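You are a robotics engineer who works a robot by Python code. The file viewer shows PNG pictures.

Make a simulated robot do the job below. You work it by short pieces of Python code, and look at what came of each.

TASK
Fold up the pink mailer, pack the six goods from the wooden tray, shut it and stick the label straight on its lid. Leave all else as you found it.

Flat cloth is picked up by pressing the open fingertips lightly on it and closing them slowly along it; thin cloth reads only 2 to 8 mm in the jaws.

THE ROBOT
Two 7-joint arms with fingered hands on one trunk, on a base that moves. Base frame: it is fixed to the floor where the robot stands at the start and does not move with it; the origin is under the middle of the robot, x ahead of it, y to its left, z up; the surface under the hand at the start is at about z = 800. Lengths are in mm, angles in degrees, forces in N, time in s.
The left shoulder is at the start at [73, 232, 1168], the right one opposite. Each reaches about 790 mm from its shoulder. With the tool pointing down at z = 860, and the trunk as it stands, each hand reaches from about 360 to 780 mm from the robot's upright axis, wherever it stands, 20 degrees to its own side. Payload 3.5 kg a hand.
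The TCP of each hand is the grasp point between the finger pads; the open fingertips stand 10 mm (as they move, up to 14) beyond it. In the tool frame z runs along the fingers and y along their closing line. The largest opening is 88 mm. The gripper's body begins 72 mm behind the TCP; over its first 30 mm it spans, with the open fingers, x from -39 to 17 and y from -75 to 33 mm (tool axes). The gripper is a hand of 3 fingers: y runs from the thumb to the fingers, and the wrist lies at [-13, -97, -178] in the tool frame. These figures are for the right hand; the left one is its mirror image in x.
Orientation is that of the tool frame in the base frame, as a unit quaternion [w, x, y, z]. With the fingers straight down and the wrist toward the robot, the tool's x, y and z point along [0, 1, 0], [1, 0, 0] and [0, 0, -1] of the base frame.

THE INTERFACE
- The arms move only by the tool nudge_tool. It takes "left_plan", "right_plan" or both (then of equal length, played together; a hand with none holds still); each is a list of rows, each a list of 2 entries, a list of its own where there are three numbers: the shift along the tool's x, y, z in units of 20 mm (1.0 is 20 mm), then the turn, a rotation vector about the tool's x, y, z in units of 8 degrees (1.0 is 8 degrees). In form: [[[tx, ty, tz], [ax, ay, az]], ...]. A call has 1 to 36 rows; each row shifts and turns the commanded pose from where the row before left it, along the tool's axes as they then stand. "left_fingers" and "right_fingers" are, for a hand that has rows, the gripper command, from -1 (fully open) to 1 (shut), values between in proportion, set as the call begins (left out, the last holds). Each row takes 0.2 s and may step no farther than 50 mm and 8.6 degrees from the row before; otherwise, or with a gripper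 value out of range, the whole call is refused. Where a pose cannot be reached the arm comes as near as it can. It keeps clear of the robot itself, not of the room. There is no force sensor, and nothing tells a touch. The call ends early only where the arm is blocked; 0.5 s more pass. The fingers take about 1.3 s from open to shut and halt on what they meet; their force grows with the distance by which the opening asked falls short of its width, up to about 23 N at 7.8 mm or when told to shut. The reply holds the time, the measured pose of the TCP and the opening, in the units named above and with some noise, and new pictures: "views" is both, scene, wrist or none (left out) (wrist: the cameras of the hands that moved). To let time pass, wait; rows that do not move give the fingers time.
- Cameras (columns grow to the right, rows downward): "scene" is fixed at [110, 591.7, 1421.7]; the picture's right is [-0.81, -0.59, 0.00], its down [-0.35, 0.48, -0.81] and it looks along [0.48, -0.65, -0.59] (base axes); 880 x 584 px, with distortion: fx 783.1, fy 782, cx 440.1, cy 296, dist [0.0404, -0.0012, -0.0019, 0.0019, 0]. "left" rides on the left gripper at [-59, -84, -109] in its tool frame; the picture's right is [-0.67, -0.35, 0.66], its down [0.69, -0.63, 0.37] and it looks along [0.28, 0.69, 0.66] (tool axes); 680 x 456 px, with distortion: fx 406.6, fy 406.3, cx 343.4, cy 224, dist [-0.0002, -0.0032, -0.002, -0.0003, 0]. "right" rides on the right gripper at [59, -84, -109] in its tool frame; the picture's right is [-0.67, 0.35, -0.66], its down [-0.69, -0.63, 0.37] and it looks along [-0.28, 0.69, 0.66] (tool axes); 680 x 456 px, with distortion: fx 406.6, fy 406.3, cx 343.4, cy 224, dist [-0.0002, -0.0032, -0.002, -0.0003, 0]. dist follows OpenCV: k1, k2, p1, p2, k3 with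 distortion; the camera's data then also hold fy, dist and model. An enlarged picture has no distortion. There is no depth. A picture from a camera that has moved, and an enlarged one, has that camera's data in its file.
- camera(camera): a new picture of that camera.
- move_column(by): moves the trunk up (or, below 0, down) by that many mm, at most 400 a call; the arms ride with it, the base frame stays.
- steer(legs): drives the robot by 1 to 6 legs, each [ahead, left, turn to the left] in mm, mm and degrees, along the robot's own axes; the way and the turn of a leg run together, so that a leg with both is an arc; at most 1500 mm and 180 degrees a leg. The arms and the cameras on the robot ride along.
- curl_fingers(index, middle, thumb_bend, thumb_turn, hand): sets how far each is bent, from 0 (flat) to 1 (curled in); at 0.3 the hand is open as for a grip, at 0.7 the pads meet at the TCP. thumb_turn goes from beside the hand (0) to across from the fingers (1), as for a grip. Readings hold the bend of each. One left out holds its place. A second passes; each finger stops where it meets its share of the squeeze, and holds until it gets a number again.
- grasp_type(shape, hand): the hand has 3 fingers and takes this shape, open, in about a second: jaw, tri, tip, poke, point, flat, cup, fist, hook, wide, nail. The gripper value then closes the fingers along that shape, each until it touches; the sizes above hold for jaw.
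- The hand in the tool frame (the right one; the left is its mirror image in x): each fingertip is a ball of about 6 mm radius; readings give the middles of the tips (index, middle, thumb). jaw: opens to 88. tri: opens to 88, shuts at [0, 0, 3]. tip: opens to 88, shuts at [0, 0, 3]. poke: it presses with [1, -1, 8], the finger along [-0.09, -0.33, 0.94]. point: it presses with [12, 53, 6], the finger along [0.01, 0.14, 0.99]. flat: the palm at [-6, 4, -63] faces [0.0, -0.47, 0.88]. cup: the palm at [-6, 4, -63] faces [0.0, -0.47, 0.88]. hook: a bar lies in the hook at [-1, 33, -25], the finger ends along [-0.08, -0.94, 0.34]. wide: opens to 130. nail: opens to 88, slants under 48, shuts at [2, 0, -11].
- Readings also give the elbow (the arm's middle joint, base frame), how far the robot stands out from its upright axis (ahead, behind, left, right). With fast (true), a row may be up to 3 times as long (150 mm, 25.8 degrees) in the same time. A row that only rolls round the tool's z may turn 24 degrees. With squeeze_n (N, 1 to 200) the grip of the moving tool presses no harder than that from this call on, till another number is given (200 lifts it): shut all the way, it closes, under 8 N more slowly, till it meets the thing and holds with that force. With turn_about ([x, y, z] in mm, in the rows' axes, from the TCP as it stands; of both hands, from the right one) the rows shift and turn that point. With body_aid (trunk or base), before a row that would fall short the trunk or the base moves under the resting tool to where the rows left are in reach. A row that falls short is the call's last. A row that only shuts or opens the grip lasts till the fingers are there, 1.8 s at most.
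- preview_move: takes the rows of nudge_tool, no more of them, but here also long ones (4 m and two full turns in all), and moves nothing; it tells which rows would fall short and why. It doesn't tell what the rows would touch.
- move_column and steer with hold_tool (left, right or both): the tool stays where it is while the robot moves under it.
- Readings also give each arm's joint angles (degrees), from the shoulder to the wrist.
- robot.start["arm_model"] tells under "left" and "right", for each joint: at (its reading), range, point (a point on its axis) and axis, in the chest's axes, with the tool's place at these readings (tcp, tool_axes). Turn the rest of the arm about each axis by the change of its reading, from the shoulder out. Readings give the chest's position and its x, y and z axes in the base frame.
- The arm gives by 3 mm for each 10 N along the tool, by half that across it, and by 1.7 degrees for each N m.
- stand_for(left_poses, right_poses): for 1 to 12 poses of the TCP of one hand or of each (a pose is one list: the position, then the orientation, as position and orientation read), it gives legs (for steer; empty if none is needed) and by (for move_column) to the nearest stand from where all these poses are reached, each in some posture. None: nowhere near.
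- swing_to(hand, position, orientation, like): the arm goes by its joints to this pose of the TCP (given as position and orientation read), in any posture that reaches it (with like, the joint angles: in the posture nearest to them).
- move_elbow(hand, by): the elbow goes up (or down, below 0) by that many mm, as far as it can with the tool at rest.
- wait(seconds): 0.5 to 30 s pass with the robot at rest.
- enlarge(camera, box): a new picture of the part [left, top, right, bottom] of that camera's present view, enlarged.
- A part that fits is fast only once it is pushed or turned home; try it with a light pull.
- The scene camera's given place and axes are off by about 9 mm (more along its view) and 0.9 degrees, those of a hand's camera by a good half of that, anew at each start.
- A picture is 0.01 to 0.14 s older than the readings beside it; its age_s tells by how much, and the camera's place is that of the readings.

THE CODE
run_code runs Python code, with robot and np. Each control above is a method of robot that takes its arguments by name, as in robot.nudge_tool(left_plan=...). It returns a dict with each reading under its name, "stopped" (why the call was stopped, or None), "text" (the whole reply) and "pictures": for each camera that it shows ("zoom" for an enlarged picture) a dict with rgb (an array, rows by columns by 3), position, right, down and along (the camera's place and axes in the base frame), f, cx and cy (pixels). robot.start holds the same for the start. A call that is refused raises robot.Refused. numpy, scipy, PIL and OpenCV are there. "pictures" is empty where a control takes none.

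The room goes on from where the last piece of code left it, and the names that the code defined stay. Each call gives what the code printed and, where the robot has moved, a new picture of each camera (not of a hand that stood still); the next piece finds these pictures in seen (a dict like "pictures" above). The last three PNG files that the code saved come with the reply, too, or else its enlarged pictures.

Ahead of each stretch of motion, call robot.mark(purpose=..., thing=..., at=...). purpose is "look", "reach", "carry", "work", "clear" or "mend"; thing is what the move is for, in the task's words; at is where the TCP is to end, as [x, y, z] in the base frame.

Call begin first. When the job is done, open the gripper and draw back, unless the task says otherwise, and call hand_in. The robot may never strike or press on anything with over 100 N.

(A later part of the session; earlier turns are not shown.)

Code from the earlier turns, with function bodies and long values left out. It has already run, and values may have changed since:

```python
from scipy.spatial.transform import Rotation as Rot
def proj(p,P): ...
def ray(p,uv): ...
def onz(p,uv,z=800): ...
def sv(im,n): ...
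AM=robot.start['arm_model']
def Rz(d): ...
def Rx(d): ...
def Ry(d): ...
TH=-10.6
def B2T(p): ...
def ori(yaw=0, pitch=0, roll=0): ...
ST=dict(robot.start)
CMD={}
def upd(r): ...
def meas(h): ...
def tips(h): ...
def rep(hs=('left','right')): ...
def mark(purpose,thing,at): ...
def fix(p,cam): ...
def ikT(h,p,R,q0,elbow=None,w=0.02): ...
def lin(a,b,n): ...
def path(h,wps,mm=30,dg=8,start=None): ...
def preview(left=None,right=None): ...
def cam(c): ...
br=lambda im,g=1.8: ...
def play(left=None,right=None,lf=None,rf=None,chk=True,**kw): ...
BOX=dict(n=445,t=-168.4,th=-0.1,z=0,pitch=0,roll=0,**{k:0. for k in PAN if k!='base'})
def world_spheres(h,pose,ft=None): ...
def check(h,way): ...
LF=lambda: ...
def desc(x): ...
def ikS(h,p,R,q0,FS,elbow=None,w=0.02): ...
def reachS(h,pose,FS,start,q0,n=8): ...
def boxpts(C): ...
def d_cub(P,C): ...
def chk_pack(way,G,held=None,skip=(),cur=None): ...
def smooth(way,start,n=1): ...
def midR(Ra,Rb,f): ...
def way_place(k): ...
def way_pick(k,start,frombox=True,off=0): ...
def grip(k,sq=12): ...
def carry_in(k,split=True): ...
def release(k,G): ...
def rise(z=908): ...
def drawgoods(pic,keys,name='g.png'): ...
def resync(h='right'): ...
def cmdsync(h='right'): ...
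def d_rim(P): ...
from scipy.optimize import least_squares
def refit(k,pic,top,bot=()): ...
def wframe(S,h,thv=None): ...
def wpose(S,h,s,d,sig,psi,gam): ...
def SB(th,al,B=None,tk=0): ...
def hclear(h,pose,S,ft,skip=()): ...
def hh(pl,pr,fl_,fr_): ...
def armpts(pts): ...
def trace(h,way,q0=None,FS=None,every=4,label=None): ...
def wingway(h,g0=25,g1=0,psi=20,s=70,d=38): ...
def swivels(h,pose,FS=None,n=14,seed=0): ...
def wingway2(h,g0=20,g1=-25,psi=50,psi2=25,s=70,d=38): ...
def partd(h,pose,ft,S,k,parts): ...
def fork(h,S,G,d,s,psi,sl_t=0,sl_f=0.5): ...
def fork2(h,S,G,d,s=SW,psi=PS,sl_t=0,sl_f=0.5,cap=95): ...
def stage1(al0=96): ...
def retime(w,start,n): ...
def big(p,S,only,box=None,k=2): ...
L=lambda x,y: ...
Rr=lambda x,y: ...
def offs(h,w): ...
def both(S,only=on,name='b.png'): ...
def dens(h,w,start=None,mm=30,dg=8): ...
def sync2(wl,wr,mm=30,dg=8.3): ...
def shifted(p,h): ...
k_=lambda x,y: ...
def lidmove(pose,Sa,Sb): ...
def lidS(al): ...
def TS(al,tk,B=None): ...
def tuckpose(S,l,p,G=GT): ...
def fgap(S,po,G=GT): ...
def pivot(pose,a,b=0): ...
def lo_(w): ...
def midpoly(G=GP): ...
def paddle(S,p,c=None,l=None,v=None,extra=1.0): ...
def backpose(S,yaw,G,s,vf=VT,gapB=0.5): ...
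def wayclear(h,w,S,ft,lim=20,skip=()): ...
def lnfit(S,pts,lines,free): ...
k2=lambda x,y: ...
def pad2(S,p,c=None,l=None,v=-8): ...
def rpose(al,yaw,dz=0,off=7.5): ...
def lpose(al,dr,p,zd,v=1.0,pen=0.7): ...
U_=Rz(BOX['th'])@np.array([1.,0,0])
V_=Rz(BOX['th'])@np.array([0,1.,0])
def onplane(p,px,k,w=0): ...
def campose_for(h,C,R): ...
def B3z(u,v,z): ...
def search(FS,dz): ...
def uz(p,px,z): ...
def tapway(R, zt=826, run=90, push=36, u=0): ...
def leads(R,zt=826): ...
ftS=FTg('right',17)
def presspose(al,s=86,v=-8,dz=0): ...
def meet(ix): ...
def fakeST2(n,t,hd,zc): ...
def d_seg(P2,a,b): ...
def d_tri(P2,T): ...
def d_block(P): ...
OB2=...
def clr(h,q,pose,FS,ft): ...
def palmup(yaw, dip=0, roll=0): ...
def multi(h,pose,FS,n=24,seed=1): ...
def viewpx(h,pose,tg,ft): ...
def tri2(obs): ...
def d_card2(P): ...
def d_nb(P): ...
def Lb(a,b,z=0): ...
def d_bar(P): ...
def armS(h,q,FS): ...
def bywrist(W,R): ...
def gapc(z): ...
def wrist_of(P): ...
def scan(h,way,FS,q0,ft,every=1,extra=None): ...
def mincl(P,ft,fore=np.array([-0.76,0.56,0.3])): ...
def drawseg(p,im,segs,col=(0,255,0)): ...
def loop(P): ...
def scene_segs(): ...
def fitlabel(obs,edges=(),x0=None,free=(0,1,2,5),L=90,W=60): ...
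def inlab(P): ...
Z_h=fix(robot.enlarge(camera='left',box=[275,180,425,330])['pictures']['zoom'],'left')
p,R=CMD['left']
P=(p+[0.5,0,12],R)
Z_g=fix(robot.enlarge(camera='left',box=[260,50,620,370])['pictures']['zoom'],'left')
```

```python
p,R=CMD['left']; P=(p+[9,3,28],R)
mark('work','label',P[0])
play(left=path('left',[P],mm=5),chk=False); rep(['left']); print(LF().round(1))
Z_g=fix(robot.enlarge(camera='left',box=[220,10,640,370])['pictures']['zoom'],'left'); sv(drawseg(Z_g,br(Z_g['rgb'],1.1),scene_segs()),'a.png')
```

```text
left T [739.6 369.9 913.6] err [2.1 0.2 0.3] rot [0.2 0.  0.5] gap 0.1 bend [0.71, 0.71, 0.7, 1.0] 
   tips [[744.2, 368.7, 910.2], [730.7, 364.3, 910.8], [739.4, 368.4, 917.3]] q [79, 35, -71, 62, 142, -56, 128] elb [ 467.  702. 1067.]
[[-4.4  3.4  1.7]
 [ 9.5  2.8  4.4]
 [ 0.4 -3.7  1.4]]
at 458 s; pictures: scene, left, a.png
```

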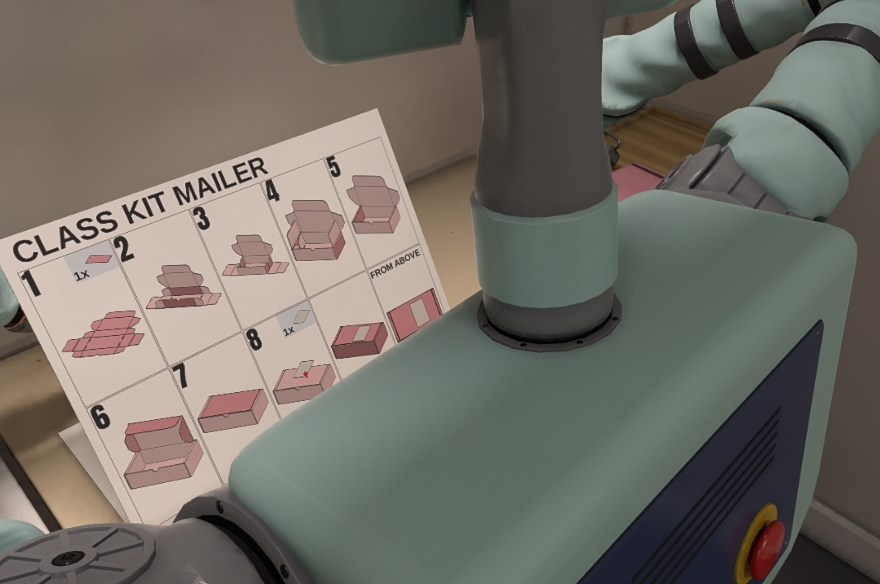

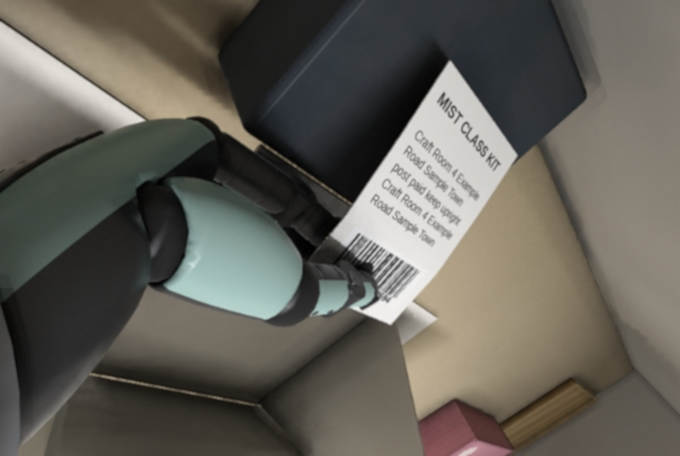

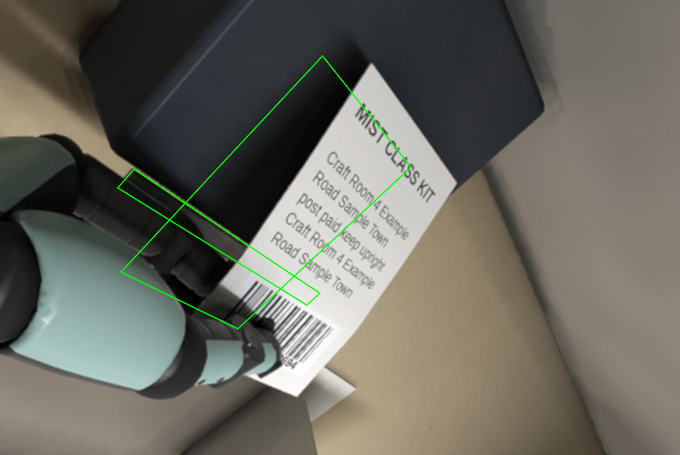

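```python
Z_i=fix(robot.enlarge(camera='left',box=[290,45,550,335])['pictures']['zoom'],'left'); sv(Z_i['rgb'],'a.png'); print(Z_i['rgb'].shape)
Z_j=fix(robot.enlarge(camera='left',box=[300,190,480,335])['pictures']['zoom'],'left'); sv(Z_j['rgb'],'b.png')
Z_k=fix(robot.enlarge(camera='left',box=[350,50,530,215])['pictures']['zoom'],'left'); sv(Z_k['rgb'],'c.png')
```

```text
(455, 680, 3)
at 458 s; pictures: a.png, b.png, c.png
```

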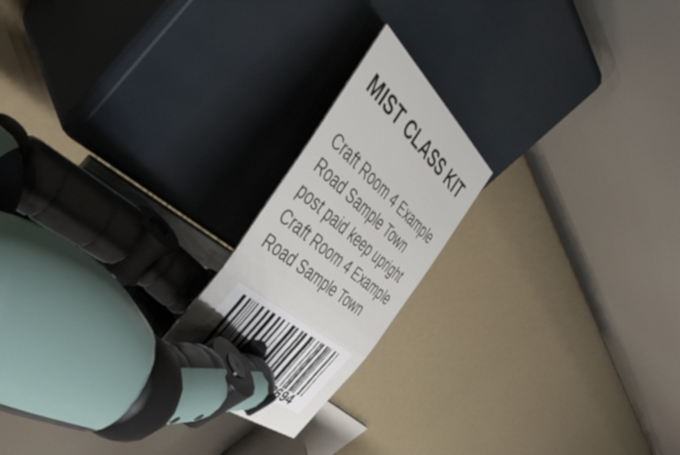

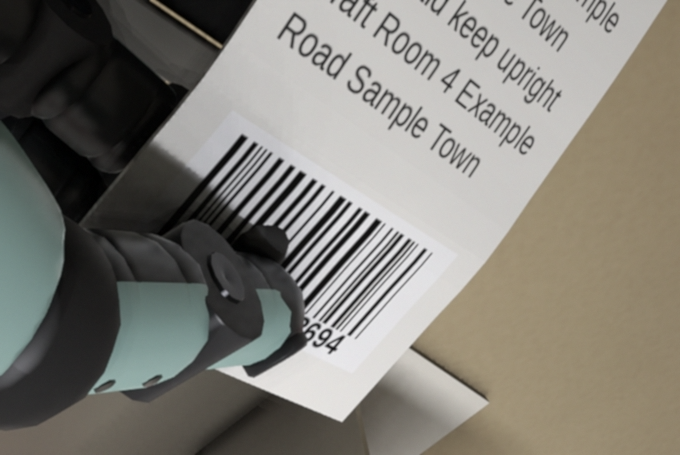

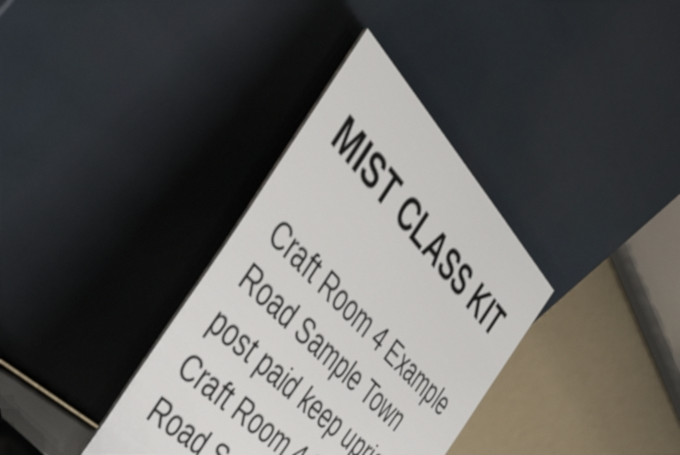

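```python
HG=[30,60]
def labpt(x,a,b):
    # x: front edge middle (3), roll, pitch (far end down +), yaw, bends at HG (down +)
    s=0; P=np.zeros(3); ang=0
    for k,h_ in enumerate(HG+[90]):
        d=min(a,h_)-s
        if d<=0: break
        P=P+d*np.array([np.cos(ang),0,-np.sin(ang)]); s=h_
        if k<len(HG): ang+=np.radians(x[6+k])
    return x[:3]+Rz(x[5])@Ry(x[4])@Rx(x[3])@(P+[0,b,0])
def fitflex(obs,edges,x0,prior=0.02):
    x0=np.array(x0,float)
    def f(x):
        r=[]
        for p,(a,b),px in obs:
            P=labpt(x,a,b); r+=list((proj(p,P[None])[0]-px)*np.linalg.norm(P-p['position'])/p['f'])
        for p,A,B,px in edges:
            A_,B_=labpt(x,*A),labpt(x,*B); nn=np.cross(ray(p,np.array(px,float)),B_-A_); r.append((A_-p['position'])@nn/np.linalg.norm(nn))
        return np.r_[r,(x-x0)*prior]
    s=least_squares(f,x0); print(s.x.round(1),'res',s.fun[:-len(x0)].round(1)); return s.x
def labsegs(x): 
    A=[0]+HG+[90]; return [(labpt(x,A[i],b),labpt(x,A[i+1],b)) for i in range(len(A)-1) for b in(-30,30)]+[(labpt(x,a,-30),labpt(x,a,30)) for a in A]
ob=[(Z_j,(0,-30),(343,420)),(Z_j,(30,-30),(481,268)),(Z_k,(90,30),(367,28)),(Z_k,(90,-30),(554,291))]
ed=[(Z_j,(0,30),(30,30),(85,220)),(Z_j,(0,30),(30,30),(160,130)),(Z_j,(0,30),(0,-30),(215,371)),(Z_j,(30,-30),(60,-30),(600,95)),(Z_j,(30,30),(60,30),(253,0)),(Z_k,(30,30),(60,30),(82,452)),(Z_k,(60,30),(90,30),(280,150))]
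xl=fitflex(ob,ed,[*(meas('left')[0]+[-11,-8,0]),0,5,5,15,5])
Pm,Rm=meas('left')
print('tool frame',[((labpt(xl,a,b)-Pm)@Rm).round(1).tolist() for a,b in[(0,30),(0,-30),(30,30),(30,-30),(90,30),(90,-30)]])
sv(drawseg(Z_i,Z_i['rgb'].copy(),labsegs(xl)),'a.png')
```

```text
[727.5 357.3 913.8  -1.2   8.1   5.4  10.1  -1.2] res [-0.5  0.4  0.5 -0.5 -0.2  0.1  0.1 -0.  -0.1 -0.   0.  -0.1  0.1  0.
  0.3]
tool frame [[12.7, 0.5, -19.0], [14.4, -0.9, 40.9], [-17.0, 4.7, -18.1], [-15.3, 3.3, 41.9], [-74.2, 22.8, -16.0], [-72.4, 21.4, 44.0]]
at 458 s; pictures: a.png
```

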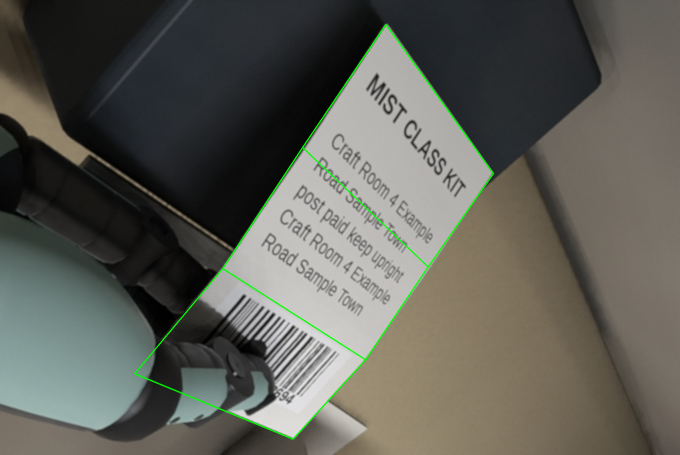

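```python
LT=np.array([(labpt(xl,a,b)-Pm)@Rm for a in(0,30,60,90) for b in(-30,0,30)])
def labclr(P):
    Q=P[0]+LT@P[1].T; return {k:round(float(f(Q).min())) for k,f in OB2.items() if k!='table'}
E1=(np.array([748,378,960.]),palmup(-90,2)); E2=(np.array([746,385,1030.]),palmup(-99,4)); E3=(np.array([725,390,1125.]),palmup(-99,4)); E4=(np.array([690,380,1145.]),palmup(-96,3)); E5=(np.array([560,345,1145.]),palmup(-91,0))
way=path('left',[(E1[0],E1[1],18),(E2[0],E2[1],25),(E3[0],E3[1],32),E4,E5],mm=35)
scan('left',way,ST,ST['left_joint angles'],LF(),every=1); print([min(labclr(P).values()) for P in way]); preview(left=way)
```

```text
0 [81, 34, -70, 59, 145, -62, 128] e0 m19 arm 18 32 hand {'card': 20, 'block': 22, 'nb': 25, 'wall': 59, 'table': 93} [471, 693, 1072]
1 [83, 33, -69, 55, 148, -68, 128] e0 m16 arm 20 30 hand {'card': 23, 'block': 36, 'nb': 24, 'wall': 51, 'table': 109} [475, 686, 1082]
2 [85, 32, -69, 51, 151, -74, 128] e0 m13 arm 21 29 hand {'card': 29, 'block': 52, 'nb': 22, 'wall': 43, 'table': 125} [479, 678, 1091]
3 [88, 32, -68, 49, 154, -80, 129] e0 m10 arm 28 32 hand {'card': 35, 'block': 75, 'nb': 26, 'wall': 38, 'table': 148} [482, 671, 1105]
4 [91, 31, -67, 44, 157, -87, 130] e0 m7 arm 38 37 hand {'card': 44, 'block': 99, 'nb': 30, 'wall': 32, 'table': 172} [485, 662, 1119]
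5 [94, 29, -67, 39, 161, -95, 130] e0 m3 arm 51 48 hand {'card': 55, 'block': 123, 'nb': 41, 'wall': 28, 'table': 196} [489, 649, 1133]
6 [95, 32, -67, 43, 162, -95, 133] e0 m2 arm 66 69 hand {'card': 58, 'block': 147, 'nb': 62, 'wall': 33, 'table': 219} [487, 659, 1145]
7 [97, 34, -67, 46, 163, -96, 136] e0 m1 arm 83 91 hand {'card': 55, 'block': 171, 'nb': 84, 'wall': 38, 'table': 243} [485, 666, 1157]
8 [99, 35, -66, 48, 164, -97, 139] e0 m0 arm 101 114 hand {'card': 52, 'block': 195, 'nb': 106, 'wall': 43, 'table': 267} [483, 671, 1170]
9 [100, 37, -65, 49, 164, -99, 142] e0 m0 arm 119 137 hand {'card': 54, 'block': 219, 'nb': 127, 'wall': 49, 'table': 291} [481, 675, 1180]
10 [100, 41, -64, 59, 161, -92, 146] e0 m3 arm 126 155 hand {'card': 44, 'block': 230, 'nb': 146, 'wall': 69, 'table': 300} [474, 698, 1183]
11 [99, 45, -64, 68, 159, -87, 149] e0 m5 arm 133 174 hand {'card': 42, 'block': 244, 'nb': 166, 'wall': 89, 'table': 310} [467, 715, 1187]
12 [98, 50, -64, 81, 155, -78, 153] e0 m9 arm 131 195 hand {'card': 38, 'block': 253, 'nb': 188, 'wall': 124, 'table': 310} [456, 739, 1187]
13 [97, 53, -64, 92, 151, -70, 157] e0 m13 arm 132 219 hand {'card': 49, 'block': 264, 'nb': 213, 'wall': 159, 'table': 309} [446, 757, 1190]
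14 [97, 57, -64, 102, 146, -63, 161] e0 m11 arm 140 247 hand {'card': 68, 'block': 277, 'nb': 240, 'wall': 194, 'table': 309} [436, 770, 1194]
15 [98, 59, -65, 110, 141, -56, 167] e0 m5 arm 154 276 hand {'card': 94, 'block': 294, 'nb': 266, 'wall': 229, 'table': 309} [428, 780, 1201]
[33, 49, 50, 50, 50, 50, 55, 51, 54, 66, 66, 72, 68, 58, 50, 56]
every row is in reach
left fingertips at the last pose, as now bent (base frame): [[619.0, 232.0, 1141.0], [605.0, 233.0, 1142.0], [614.0, 233.0, 1149.0]]
at 458 s; pictures: scene
```

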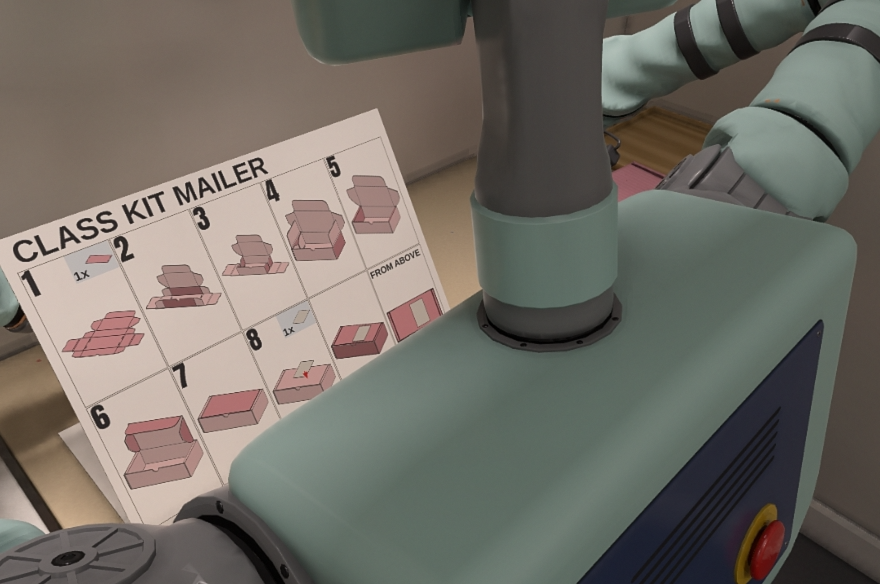

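```python
S=TS(-1,100)
PLp=(B3z(-24,-8,899),palmup(-90.2)); ftl_=LF()
for st_ in[(121,-30,3.6,1130),(121,40,3.6,1130),(121,110,3.6,1130),(121,170,3.6,1130)]:
    FS=fakeST2(*st_); lo,hi=np.array(AM['left']['range']).T
    q_=np.array([97,53,-64,92,151,-70,157.]); st0=(E5[0]+[0,st_[1]-365,0],E5[1])
    ww=path('left',[(np.array([540,-150,1100.]),PLp[1]),(PLp[0]+[0,0,60],PLp[1]),PLp],start=st0,mm=45); mm_=99
    for P in ww:
        q_,e,pts=ikS('left',*P,q_,FS); mm_=min(mm_,np.minimum(q_-lo,hi-q_).min())
    a,b_,el,wr_=clr('left',q_,PLp,FS,ftl_); print(st_,q_.round().astype(int).tolist(),'e%.0f m%.0f'%(e,mm_),a['card'],el.round(),wr_.round())
    for yaw,pit in((40,0),(60,0),(75,10)):
        P=(B3z(33,-19,874),ori(yaw,pit,0)); q2,e,pts,m=reachS('right',P,FS,(CMD['right'][0]+[0,st_[1]-365,0],CMD['right'][1]),ST['right_joint angles'])
        print('     right',yaw,pit,q2.round().astype(int).tolist(),'e%.0f m%.0f'%(e,m.min()),pts[3].round(),'hh',round(hh(PLp,P,ftl_,ftS)))
```

```text
(121, -30, 3.6, 1130) [105, 12, -106, 86, 110, -5, 169] e0 m0 99 [ 484.  150. 1148.] [516. -91. 996.]
     right 40 0 [44, 89, -49, 123, 84, -45, 27] e0 m21 [ 321. -547. 1129.] hh 28
     right 60 0 [48, 88, -53, 115, 112, -46, -12] e0 m29 [ 330. -543. 1130.] hh 33
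     right 75 10 [47, 87, -54, 107, 142, -48, -53] e0 m22 [ 329. -543. 1124.] hh 37
(121, 40, 3.6, 1130) [101, 0, -99, 70, 117, -15, 164] e0 m0 95 [ 467.  166. 1113.] [516. -91. 996.]
     right 40 0 [40, 98, -51, 117, 103, -34, 1] e0 m27 [ 290. -485. 1166.] hh 28
     right 60 0 [45, 95, -54, 108, 131, -45, -36] e0 m33 [ 303. -482. 1156.] hh 33
     right 75 10 [47, 93, -58, 99, 159, -55, -69] e0 m5 [ 311. -480. 1147.] hh 37
(121, 110, 3.6, 1130) [97, -17, -89, 43, 127, -28, 152] e0 m0 104 [ 422.  168. 1077.] [516. -91. 996.]
     right 40 0 [40, 104, -56, 108, 131, -32, -31] e0 m33 [ 274. -415. 1189.] hh 28
     right 60 0 [45, 100, -58, 99, 149, -50, -55] e0 m15 [ 290. -414. 1172.] hh 33
     right 75 10 [31, 91, -40, 87, 164, -71, -70] e0 m0 [ 294. -416. 1128.] hh 37
(121, 170, 3.6, 1130) [100, -23, -90, 37, 126, -25, 153] e37 m0 109 [ 401.  202. 1079.] [ 496.  -57. 1000.]
     right 40 0 [42, 106, -63, 97, 152, -37, -52] e0 m12 [ 270. -355. 1195.] hh 28
     right 60 0 [46, 100, -63, 88, 161, -58, -66] e0 m3 [ 289. -354. 1175.] hh 33
     right 75 10 [24, 86, -26, 73, 164, -87, -67] e0 m0 [ 290. -356. 1098.] hh 37
at 458 s; pictures: none, as the robot has not moved
```

```python
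def swscan(h,P,FS,q0,zs,t_=200):
    out=[]; q_=np.array(q0,float); lo,hi=np.array(AM[h]['range']).T
    for z_ in zs:
        q_,e,pts=ikS(h,*P,q_,FS); el=pts[3].copy(); el[2]=z_
        for it in range(3):
            q_,e,pts=ikS(h,*P,q_,FS,elbow=el,w=0.05); el=pts[3].copy(); el[2]=z_
        a,b_,el,wr_=clr(h,q_,P,FS,ftl_); print('   ',q_.round().astype(int).tolist(),'e%.0f m%.0f'%(e,np.minimum(q_-lo,hi-q_).min()),'card',a['card'],'table',a['table'],el.round())
for st_ in[(121,-30,3.6,1130),(121,30,3.6,1130),(121,70,3.6,1130),(121,30,3.6,1180)]:
    FS=fakeST2(*st_); print(st_); swscan('left',PLp,FS,[85,5,-75,70,105,-30,160],[1090,1050,1010,970])
    print('  high'); swscan('left',(np.array([540,-150,1100.]),PLp[1]),FS,[95,25,-65,90,125,-45,165],[1200,1130,1060])
```

```text
(121, -30, 3.6, 1130)
    [103, 13, -103, 86, 105, -8, 172] e1 m0 card 94 table 148 [ 485.  156. 1138.]
    [102, 13, -102, 86, 105, -9, 172] e2 m0 card 92 table 147 [ 485.  159. 1132.]
    [100, 13, -100, 86, 104, -11, 172] e3 m0 card 89 table 147 [ 485.  163. 1125.]
    [98, 13, -98, 85, 103, -14, 172] e4 m0 card 86 table 147 [ 485.  167. 1116.]
  high
    [109, 45, -82, 109, 127, -35, 172] e0 m0 card 141 table 343 [ 460.  305. 1228.]
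    [109, 45, -81, 109, 127, -36, 172] e1 m0 card 140 table 342 [ 460.  306. 1226.]
    [108, 45, -81, 109, 127, -36, 172] e2 m0 card 139 table 341 [ 461.  306. 1223.]
(121, 30, 3.6, 1130)
    [97, 2, -94, 72, 105, -19, 172] e0 m0 card 89 table 148 [ 471.  173. 1098.]
    [96, 2, -92, 72, 104, -21, 172] e1 m0 card 86 table 148 [ 471.  175. 1092.]
    [94, 2, -90, 72, 103, -23, 172] e2 m0 card 84 table 147 [ 470.  178. 1083.]
    [91, 2, -87, 71, 100, -27, 172] e3 m0 card 80 table 147 [ 468.  181. 1069.]
  high
    [116, 35, -87, 101, 129, -30, 172] e0 m0 card 141 table 349 [ 469.  305. 1247.]
    [115, 35, -86, 101, 128, -30, 172] e1 m0 card 141 table 348 [ 470.  305. 1245.]
    [115, 35, -86, 101, 128, -31, 172] e2 m0 card 140 table 348 [ 470.  306. 1242.]
(121, 70, 3.6, 1130)
    [98, -6, -93, 60, 116, -22, 163] e0 m9 card 95 table 148 [ 453.  173. 1090.]
    [88, -7, -80, 60, 99, -33, 170] e0 m2 card 87 table 148 [ 447.  182. 1050.]
    [78, -10, -67, 60, 87, -45, 171] e0 m1 card 85 table 148 [ 430.  182. 1010.]
    [69, -15, -53, 60, 77, -57, 169] e0 m3 card 90 table 121 [402. 171. 975.]
  high
    [118, 28, -88, 94, 130, -29, 172] e0 m0 card 141 table 349 [ 471.  304. 1250.]
    [118, 28, -87, 94, 130, -29, 172] e1 m0 card 141 table 348 [ 472.  305. 1248.]
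    [118, 28, -87, 94, 130, -30, 172] e2 m0 card 140 table 348 [ 472.  305. 1246.]
(121, 30, 3.6, 1180)
    [83, -3, -89, 61, 110, -25, 156] e0 m16 card 102 table 148 [ 437.  168. 1090.]
    [73, -4, -75, 61, 95, -37, 161] e0 m11 card 98 table 148 [ 421.  174. 1050.]
    [63, -8, -61, 61, 84, -49, 161] e0 m11 card 102 table 148 [ 395.  168. 1013.]
    [54, -15, -47, 60, 74, -61, 158] e0 m8 card 111 table 136 [362. 151. 986.]
  high
    [103, 31, -84, 98, 120, -31, 172] e1 m0 card 141 table 349 [ 466.  304. 1246.]
    [102, 31, -84, 98, 120, -32, 172] e1 m0 card 140 table 348 [ 467.  305. 1242.]
    [102, 31, -83, 97, 119, -33, 172] e2 m0 card 139 table 348 [ 467.  305. 1238.]
at 458 s; pictures: none, as the robot has not moved
```

```python
print((palmup(-90,0,10)@np.array([-1,0,0])).round(2),'<- far end direction for roll +10')
lo,hi=np.array(AM['left']['range']).T
for st_ in[(121,30,3.6,1180),(121,-30,3.6,1230),(121,20,3.6,1230),(90,-30,3.6,1200),(60,-30,3.6,1180),(121,-30,3.6,1270)]:
    FS=fakeST2(*st_); o=[]
    for roll in(-12,0,12):
        P=(PLp[0],palmup(-90.2,0,roll)); q_,e,pts=ikS('left',*P,[80,5,-85,60,110,-30,150],FS); o.append((roll,q_.round().astype(int).tolist(),round(e),round(np.minimum(q_-lo,hi-q_).min())))
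    P=(B3z(33,-19,874),ori(50,0,0)); q2,e,pts,m=reachS('right',P,FS,(CMD['right'][0]+[0,st_[1]-365,st_[3]-1130],CMD['right'][1]),ST['right_joint angles'])
    print(st_,'right e%.0f m%.0f'%(e,m.min()),pts[3].round()); [print('    ',a) for a in o]
```

```text
[0.98 0.   0.17] <- far end direction for roll +10
(121, 30, 3.6, 1180) right e0 m37 [ 303. -489. 1172.]
     (-12, [78, -5, -80, 54, 121, -39, 152], 0, 18)
     (0, [82, -3, -88, 61, 108, -26, 157], 0, 15)
     (12, [75, -3, -81, 66, 75, -29, 172], 0, 0)
(121, -30, 3.6, 1230) right e0 m41 [ 327. -524. 1174.]
     (-12, [66, 1, -79, 57, 123, -40, 142], 0, 24)
     (0, [69, 3, -86, 64, 110, -27, 144], 0, 26)
     (12, [68, 4, -88, 68, 81, -20, 160], 0, 12)
(121, 20, 3.6, 1230) right e0 m45 [ 309. -486. 1185.]
     (-12, [68, -12, -75, 39, 125, -45, 137], 0, 11)
     (0, [69, -8, -82, 48, 114, -31, 138], 0, 15)
     (12, [73, -6, -93, 54, 97, -16, 148], 0, 17)
(90, -30, 3.6, 1200) right e0 m43 [ 315. -520. 1157.]
     (-12, [72, 2, -77, 56, 126, -44, 144], 0, 25)
     (0, [73, 5, -83, 63, 113, -32, 144], 0, 28)
     (12, [77, 6, -90, 68, 93, -19, 155], 0, 17)
(60, -30, 3.6, 1180) right e0 m47 [ 304. -513. 1143.]
     (-12, [75, 1, -73, 50, 129, -50, 143], 0, 24)
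     (0, [76, 4, -78, 58, 118, -37, 142], 0, 27)
     (12, [79, 6, -86, 64, 103, -24, 146], 0, 26)
(121, -30, 3.6, 1270) right e0 m48 [ 329. -513. 1190.]
     (-12, [60, -6, -75, 43, 126, -45, 131], 0, 17)
     (0, [61, -2, -81, 52, 115, -32, 130], 0, 21)
     (12, [64, 0, -90, 57, 100, -17, 135], 0, 23)
at 458 s; pictures: none, as the robot has not moved
```

```python
E1=(np.array([748,378,960.]),palmup(-90,2)); E2=(np.array([744,385,1030.]),palmup(-99,4)); E3=(np.array([722,388,1128.]),palmup(-100,6)); E4=(np.array([685,375,1150.]),palmup(-100,7,-3)); E5=(np.array([560,320,1145.]),palmup(-102,8,-10))
way=path('left',[(E1[0],E1[1],18),(E2[0],E2[1],25),(E3[0],E3[1],32),E4,E5],mm=35)
scan('left',way,ST,ST['left_joint angles'],LF(),every=3); print([min(labclr(P).values()) for P in way]); preview(left=way)
mark('carry','label',PLp[0]); play(left=way,chk=False); rep(['left']); print(LF().round(1))
```

```text
0 [81, 34, -70, 59, 145, -62, 128] e0 m19 arm 18 32 hand {'card': 20, 'block': 22, 'nb': 25, 'wall': 59, 'table': 93} [471, 693, 1072]
3 [88, 32, -68, 49, 154, -80, 129] e0 m10 arm 28 33 hand {'card': 34, 'block': 75, 'nb': 26, 'wall': 38, 'table': 148} [482, 672, 1105]
6 [95, 32, -67, 44, 161, -95, 134] e0 m3 arm 67 72 hand {'card': 56, 'block': 148, 'nb': 65, 'wall': 35, 'table': 220} [487, 661, 1147]
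9 [102, 36, -65, 48, 164, -101, 143] e0 m0 arm 123 146 hand {'card': 54, 'block': 223, 'nb': 136, 'wall': 50, 'table': 294} [482, 670, 1186]
12 [103, 44, -66, 71, 162, -92, 156] e0 m2 arm 141 203 hand {'card': 46, 'block': 259, 'nb': 196, 'wall': 110, 'table': 317} [468, 706, 1202]
15 [104, 48, -67, 94, 158, -79, 168] e0 m4 arm 154 265 hand {'card': 91, 'block': 297, 'nb': 259, 'wall': 194, 'table': 315} [458, 723, 1213]
[33, 49, 50, 50, 51, 52, 56, 48, 52, 65, 66, 74, 60, 45, 37, 48]
every row is in reach
left fingertips at the last pose, as now bent (base frame): [[614.0, 208.0, 1140.0], [600.0, 211.0, 1143.0], [610.0, 208.0, 1149.0]]
left T [ 562.2  318.6 1144.4] err [ 2.2 -1.4 -0.6] rot [-0.   0.   0.6] gap 0.1 bend [0.71, 0.71, 0.7, 1.0] 
   tips [[565.3, 316.2, 1139.9], [553.0, 318.0, 1143.8], [562.0, 315.5, 1147.9]] q [100, 46, -60, 94, 154, -83, 173] elb [ 463.  724. 1195.]
[[-4.2  3.5  2.3]
 [ 8.7  1.8  2.4]
 [ 0.3 -3.9  2.5]]
at 461 s; pictures: scene, left
```

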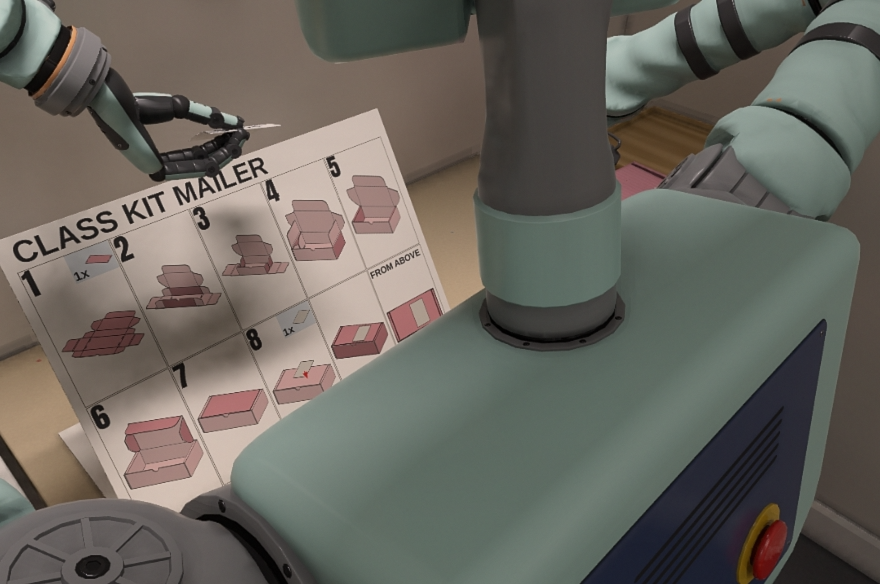

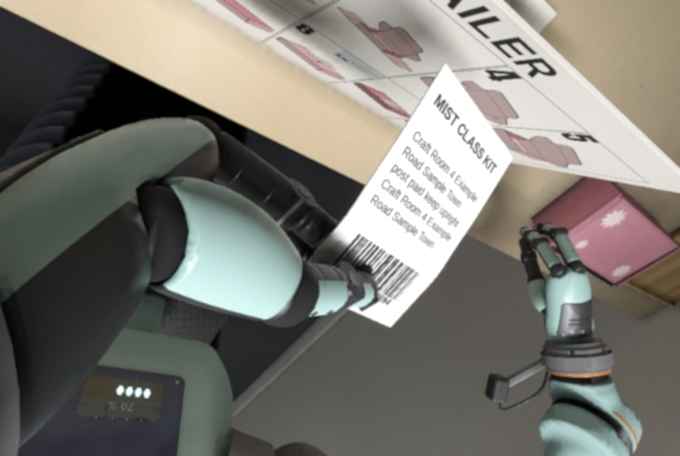

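```python
mark('carry','label',PLp[0])
r=upd(robot.steer(legs=[[-55,-382,0]])); print(r['stopped'])
x,y,hd_=ST['robot x, y, heading']; print(B2T(np.array([x,y,0.])).round(1),hd_-TH)
r=upd(robot.move_column(by=70,hold_tool='left')); print(r['stopped'],ST['chest position'])
for h in('left','right'):
    dR=Rz(hd_-TH-3.6); CMD[h]=(meas(h)[0],dR@CMD[h][1]); d=cmdsync(h); CMD[h]=(CMD[h][0]+d,CMD[h][1])
rep(['left','right'])
```

```text
None
[ 97.  -18.8   0. ] 3.3
None [88.1, -38.4, 1201.9]
cmd offset [-1.5  0.8  0.2]
cmd offset [ 1.7 -0.1  1.6]
left T [ 534.1  -66.9 1144.3] err [ 1.5 -0.8 -0.2] rot [-0.1  0.1  0.8] gap 0.1 bend [0.71, 0.71, 0.7, 1.0] 
   tips [[536.8, -69.6, 1139.6], [524.9, -67.4, 1143.7], [534.6, -70.1, 1148.9]] q [89, 42, -64, 91, 149, -79, 164] elb [ 417.  336. 1228.]
right T [ 492.9 -383.5 1011.2] err [-1.7  0.1 -1.6] rot [ 0.  -0.3  0.1] gap 3.4 bend [0.69, 0.69, 0.69, 1.0] 
   tips [[496.7, -374.6, 1008.6], [504.8, -387.2, 1008.3], [485.5, -389.0, 1008.3]] q [36, 118, -53, 125, 125, -28, -14] elb [ 179. -531. 1331.]
at 466 s; pictures: scene, right, left
```

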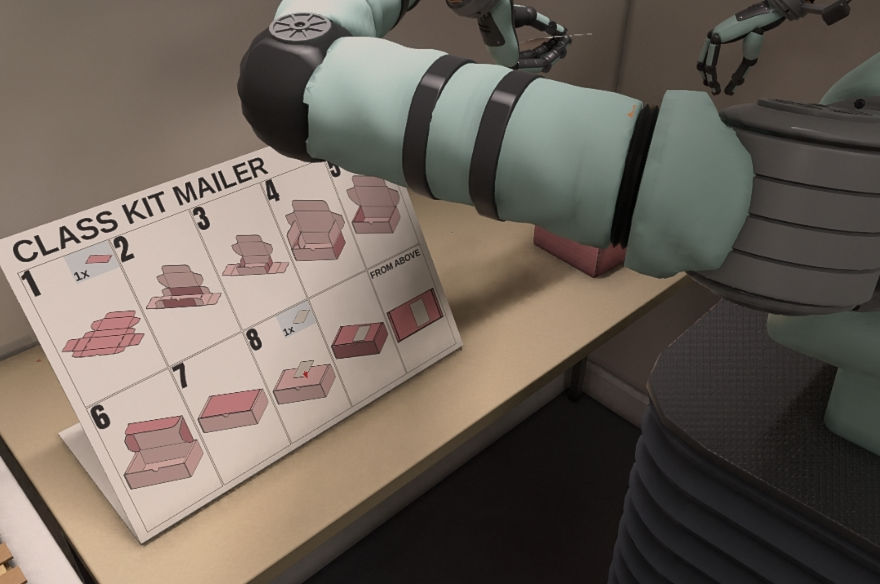

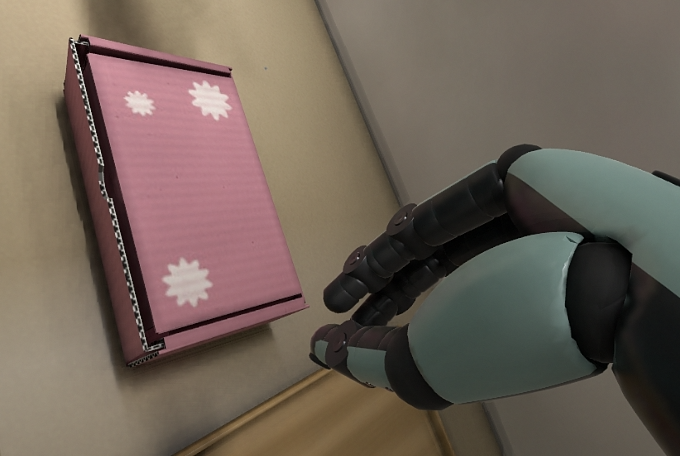

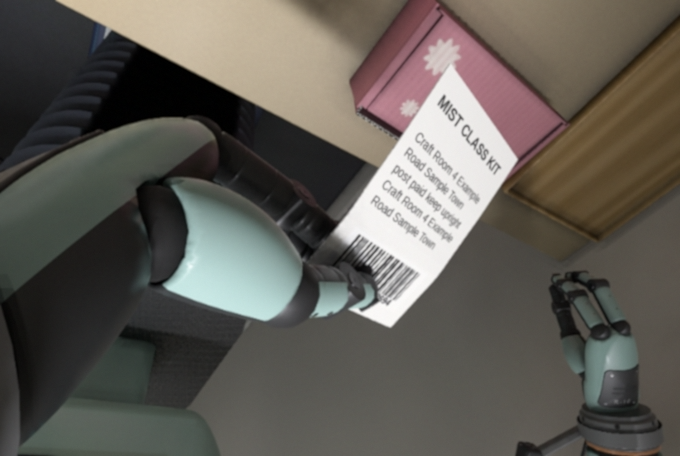

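```python
Z_r=fix(robot.enlarge(camera='right',box=[50,20,330,200])['pictures']['zoom'],'right'); Z_s=fix(robot.enlarge(camera='right',box=[90,220,330,380])['pictures']['zoom'],'right')
sv(br(Z_r['rgb'],1.5),'a.png'); sv(br(Z_s['rgb'],1.5),'b.png')
Z_i=fix(robot.enlarge(camera='left',box=[290,45,550,335])['pictures']['zoom'],'left'); sv(Z_i['rgb'],'c.png')
```

```text
at 466 s; pictures: a.png, b.png, c.png
```

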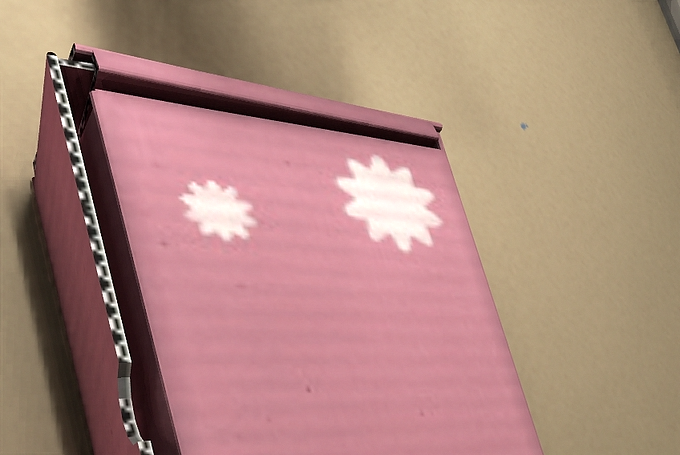

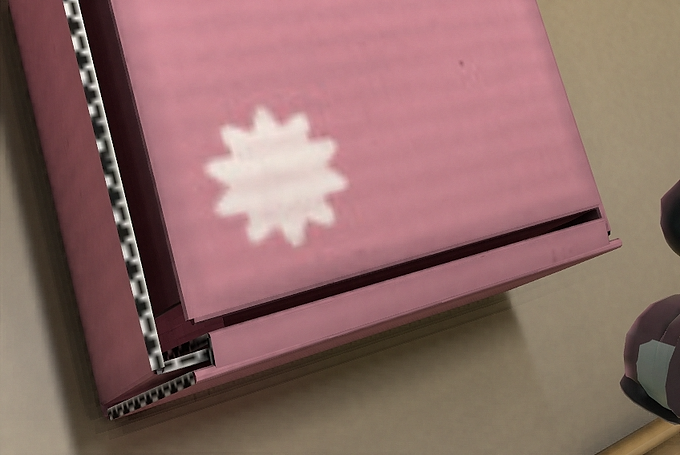

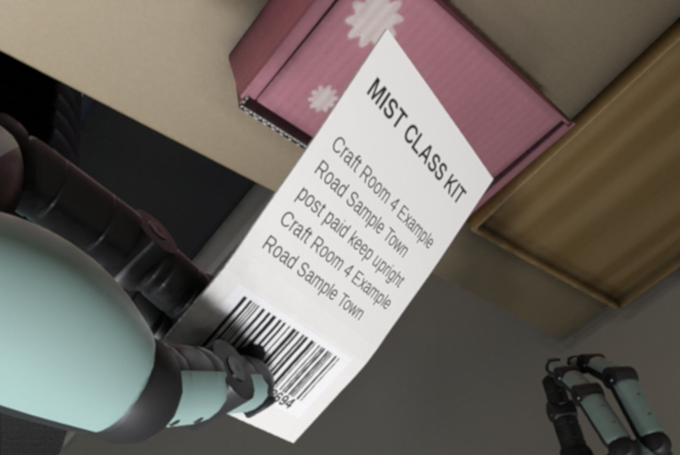

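```python
for z_ in(860,863.5):
    Cn=np.array([onz(Z_r,np.array([95,90.]),z_),onz(Z_r,np.array([441,149.]),z_),onz(Z_s,np.array([601,206.]),z_),onz(Z_s,np.array([191,321.]),z_)]); print(z_,Cn.round(1).tolist(),[round(np.linalg.norm(Cn[i]-Cn[(i+1)%4]),1) for i in range(4)])
def lidpt(x,u,v): return x[:3]+Rz(x[5])@Ry(x[4])@Rx(x[3])@np.array([u,v,0])
def fitlid(obs,x0,Lh=55.3,Wh=97.3,pw=(0,0,0.15,0.6,0.3,0)):
    x0=np.array(x0,float)
    def f(x):
        r=[]
        for p,(su,sv_),px in obs:
            P=lidpt(x,su*Lh,sv_*Wh); r+=list((proj(p,P[None])[0]-px)*np.linalg.norm(P-p['position'])/p['f'])
        return np.r_[r,(x-x0)*pw]
    s=least_squares(f,x0); print(s.x.round(1),'res',s.fun[:-6].round(1)); return s.x
xd=fitlid([(Z_r,(-1,1),(95,90)),(Z_r,(1,1),(441,149)),(Z_s,(1,-1),(601,206)),(Z_s,(-1,-1),(191,321))],[551,-262,862,0,-1.5,-1.8])
ob=[(Z_i,(0,-30),(294,443)),(Z_i,(30,-30),(364,363)),(Z_i,(90,30),(386,29)),(Z_i,(90,-30),(493,177))]
ed=[(Z_i,(0,30),(30,30),(168,332)),(Z_i,(0,30),(30,30),(210,284)),(Z_i,(0,30),(0,-30),(228,413)),(Z_i,(30,-30),(60,-30),(410,300)),(Z_i,(30,30),(60,30),(274,195)),(Z_i,(60,30),(90,30),(345,92))]
Pm,Rm=meas('left'); xl=fitflex(ob,ed,[*(Pm+Rm@[13.5,0,11]),8,18,-13,10,0])
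print('tool frame',[((labpt(xl,a,b)-Pm)@Rm).round(1).tolist() for a,b in[(0,30),(0,-30),(30,30),(30,-30),(90,30),(90,-30)]])
```

```text
860 [[498.8, -163.0, 860.0], [609.7, -163.3, 860.0], [604.5, -360.5, 860.0], [492.1, -356.8, 860.0]] [np.float64(110.9), np.float64(197.3), np.float64(112.4), np.float64(194.0)]
863.5 [[497.4, -165.9, 863.5], [606.8, -166.2, 863.5], [601.6, -360.7, 863.5], [490.8, -357.1, 863.5]] [np.float64(109.4), np.float64(194.5), np.float64(110.8), np.float64(191.3)]
[ 5.510e+02 -2.611e+02  8.601e+02  3.000e-01 -1.400e+00 -1.600e+00] res [-0.9 -0.2  1.   0.7 -0.3 -0.5  0.3  0. ]
[ 518.6  -74.2 1145.8    5.7   19.9  -11.3    6.4    3.1] res [-0.2 -0.1  0.3 -0.3 -0.  -0.1 -0.   0.3  0.3 -0.1  0.2  0.   0.  -0.1]
tool frame [[13.0, 0.7, -20.0], [15.2, -1.6, 39.9], [-16.6, 5.7, -18.7], [-14.3, 3.4, 41.2], [-73.7, 23.8, -15.8], [-71.4, 21.5, 44.1]]
at 466 s; pictures: none, as the robot has not moved
```

```python
LID=np.array([551.0,-261.1,861.5,0,-1.4,-1.6])
def LD(u,v,z=0): return lidpt(LID,u,v)+[0,0,z]
BOX.update(n=552.8,t=-261.2,th=-1.6); S=TS(-1,100)
# label's tab frame in the tool frame
ey=-np.array([2.0,-1.9,59.9]); ey/=np.linalg.norm(ey); ex=np.array([-29.6,4.7,1.15]); ex-=ey*(ex@ey); ex/=np.linalg.norm(ex); RLT=np.c_[ex,ey,np.cross(ex,ey)]
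OLT=np.array([14.0,-0.3,10.2])   # front edge middle in the tool frame
VL=-19.0; UF=44.5
def layp(th,b1,b2,h=0,du=0,dv=0,dyaw=0):
    # tab pitch th, bends b1,b2 (down +); far edge at UF, h above the lid
    a=np.radians([th,th+b1,th+b1+b2]); R=Rz(LID[5]+dyaw)@Ry(th); O=LD(UF+du,VL+dv,h)+Rz(LID[5]+dyaw)@np.array([-30*np.cos(a).sum(),0,30*np.sin(a).sum()])
    Rh=R@RLT.T; return (O-Rh@OLT,Rh)
def lowest(P,ft):
    N,Q,r=world_spheres('left',P,ft); N=np.array(N); ins=(np.abs((Q-LID[:3])@V_)<115+r)&(np.abs((Q-LID[:3])@U_)<66+r); d=np.where(ins,Q[:,2]-r-863,99); return round(d.min(),1),N[d.argmin()]
ftl_=LF(); lo,hi=np.array(AM['left']['range']).T; q_=np.array([73,5,-83,63,113,-32,144.])
for nm,arg in[('hover',(24,8,1,14)),('touch',(24,8,1,0)),('a',(32,-3,-4,0)),('b',(41,-12,-10,0)),('c',(50,-19,-15,0)),('flat',(50,-2,-48,0)),('flat2',(45,8,-53,0)),('flat3',(40,20,-60,0))]:
    P=layp(*arg); q_,e,pts=ikT('left',*P,q_); print(nm,((P[0]-LID[:3])@Rz(LID[5])).round(1),lowest(P,ftl_),q_.round().astype(int).tolist(),'e%.0f m%.0f'%(e,np.minimum(q_-lo,hi-q_).min()),'card',clr('left',q_,P,ST,ftl_)[0]['card'],'hh',round(hh(P,(LD(33,VL,11),ori(50,0,0)),ftl_,ftS)))
```

```text
hover [-20.3  -8.3  56. ] (np.float64(22.2), np.str_('middle')) [75, 0, -77, 54, 128, -48, 150] e0 m22 card 112 hh 24
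touch [-20.3  -8.3  42. ] (np.float64(8.2), np.str_('middle')) [74, -1, -77, 51, 128, -48, 147] e0 m22 card 110 hh 26
a [-21.8  -8.3  38.9] (np.float64(7.7), np.str_('middle')) [73, -4, -74, 44, 136, -57, 148] e0 m19 card 108 hh 28
b [-21.2  -8.3  37.9] (np.float64(7.9), np.str_('index')) [74, -10, -69, 31, 144, -68, 149] e0 m13 card 108 hh 27
c [-19.   -8.3  38.9] (np.float64(10.4), np.str_('index')) [78, -18, -74, 11, 164, -81, 149] e5 m0 card 116 hh 24
flat [-14.5  -8.3  37.4] (np.float64(8.9), np.str_('index')) [79, -18, -75, 11, 164, -80, 149] e8 m0 card 114 hh 21
flat2 [-13.7  -8.3  38.3] (np.float64(8.9), np.str_('index')) [79, -18, -77, 11, 164, -78, 145] e2 m0 card 117 hh 20
flat3 [-11.8  -8.3  39.4] (np.float64(9.2), np.str_('index')) [78, -12, -80, 24, 159, -68, 143] e0 m5 card 111 hh 18
at 466 s; pictures: none, as the robot has not moved
```

```python
HV=layp(24,8,1,14)
wl=path('left',[(np.array([535,-170,1080.]),palmup(-96,4,-14),40),(HV[0]+[0,15,70],HV[1],40),(HV[0],HV[1],18)])
RSB=(LD(0,-105,95),ori(42,0,0)); wr=lin(CMD['right'],RSB,len(wl))
scan('left',wl,ST,ST['left_joint angles'],ftl_,every=3); print(min(hh(a,b_,ftl_,ftS) for a,b_ in zip(wl,wr)))
print([viewpx('right',RSB,LD(u,v,z_),ftS) for u,v,z_ in[(44,11,14),(44,-49,14),(55,97,0),(-55,97,0),(55,-49,0),(-30,-49,55)]])
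preview(left=wl,right=wr); check('right',wr)
```

```text
0 [88, 38, -66, 89, 146, -75, 165] e0 m7 arm 149 403 hand {'card': 139, 'block': 423, 'nb': 546, 'wall': 221, 'table': 297} [423, 314, 1217]
3 [86, 25, -69, 82, 136, -63, 166] e0 m6 arm 121 417 hand {'card': 119, 'block': 423, 'nb': 596, 'wall': 222, 'table': 248} [435, 255, 1184]
6 [82, 13, -73, 72, 127, -52, 164] e0 m8 arm 117 431 hand {'card': 131, 'block': 427, 'nb': 641, 'wall': 233, 'table': 178} [429, 200, 1143]
9 [77, 4, -75, 62, 124, -49, 158] e0 m14 arm 115 441 hand {'card': 141, 'block': 424, 'nb': 651, 'wall': 237, 'table': 120} [413, 163, 1107]
11 [74, 0, -74, 54, 124, -50, 151] e0 m21 arm 112 447 hand {'card': 140, 'block': 418, 'nb': 649, 'wall': 237, 'table': 85} [400, 145, 1086]
77.68832600386168
[array([261.32169407, 146.61975415]), array([280.10799396, 234.34830067]), array([242.35603091,  55.87478749]), None, array([282.26443387, 241.90761427]), array([185.73027531, 200.51200254])]
every row is in reach
left fingertips at the last pose, as now bent (base frame): [[477.0, -365.0, 913.0], [465.0, -364.0, 918.0], [475.0, -365.0, 923.0]]
right fingertips at the last pose, as now bent (base frame): [[476.0, -452.0, 954.0], [484.0, -465.0, 954.0], [464.0, -465.0, 954.0]]
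right 12 rows; ik err 0.0, limit margin 21, elbow t min -545, forearm clear 281, end q [38, 98, -52, 111, 116, -38, -13] elbow [ 239. -544. 1241.]
at 466 s; pictures: scene
```

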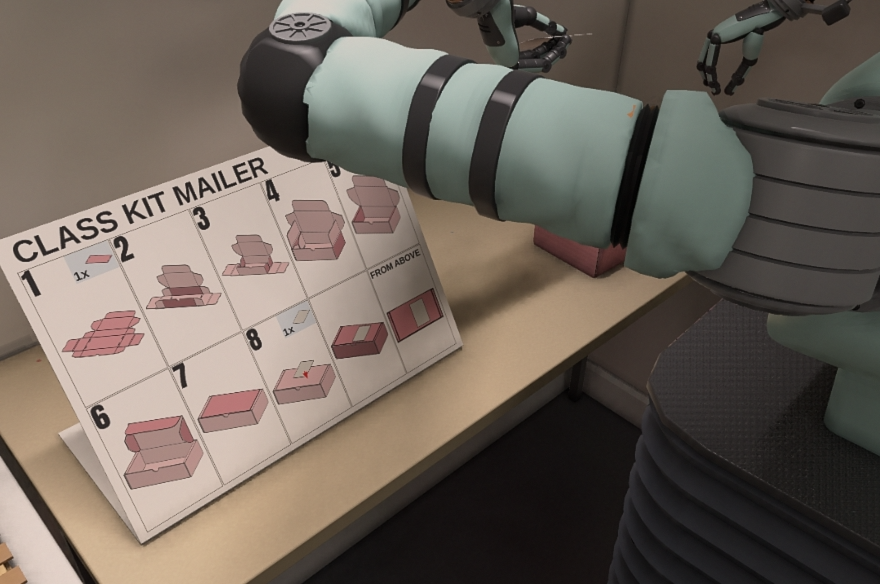

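```python
mark('carry','label',HV[0]); play(left=wl,right=wr,chk=False); rep(['left','right'])
def xl_from(P,b1=8,b2=1):
    R=P[1]@RLT; O=P[0]+P[1]@OLT; yaw,pit,rol=Rot.from_matrix(R).as_euler('ZYX',degrees=True); return np.array([*O,rol,pit,yaw,b1,b2])
def lidsegs(x=None):
    x=LID if x is None else x
    return loop([lidpt(x,u,v) for u,v in[(-55.3,97.3),(55.3,97.3),(55.3,-97.3),(-55.3,-97.3)]])+loop([lidpt(x,u,v) for u,v in[(UF-90,VL+30),(UF,VL+30),(UF,VL-30),(UF-90,VL-30)]])
xh=xl_from(meas('left')); print(xh.round(1))
ql=cam('left'); qr=cam('right')
sv(np.vstack([drawseg(p_,drawseg(p_,br(p_['rgb'],1.1),lidsegs()),labsegs(xh),(0,0,255)) for p_ in(ql,qr)]),'a.png')
```

```text
left T [ 533.4 -267.3  916.2] err [ 2.9  1.5 -1.3] rot [0.  0.1 0.7] gap 0.1 bend [0.71, 0.71, 0.7, 1.0] 
   tips [[535.7, -269.3, 912.3], [524.5, -269.8, 916.6], [534.0, -270.6, 921.3]] q [74, 0, -76, 55, 125, -47, 152] elb [ 403.  147. 1090.]
right T [ 547.5 -364.9  956.6] err [-0.6  1.1  0.1] rot [-0.  -0.1  0. ] gap 3.4 bend [0.69, 0.69, 0.69, 1.0] 
   tips [[550.2, -355.6, 954.0], [559.8, -367.1, 953.6], [540.8, -371.3, 953.7]] q [38, 98, -52, 112, 115, -37, -12] elb [ 237. -546. 1242.]
[ 5.200e+02 -2.778e+02  9.197e+02  0.000e+00  2.410e+01 -9.000e-01
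  8.000e+00  1.000e+00]
at 469 s; pictures: scene, right, left, a.png
```

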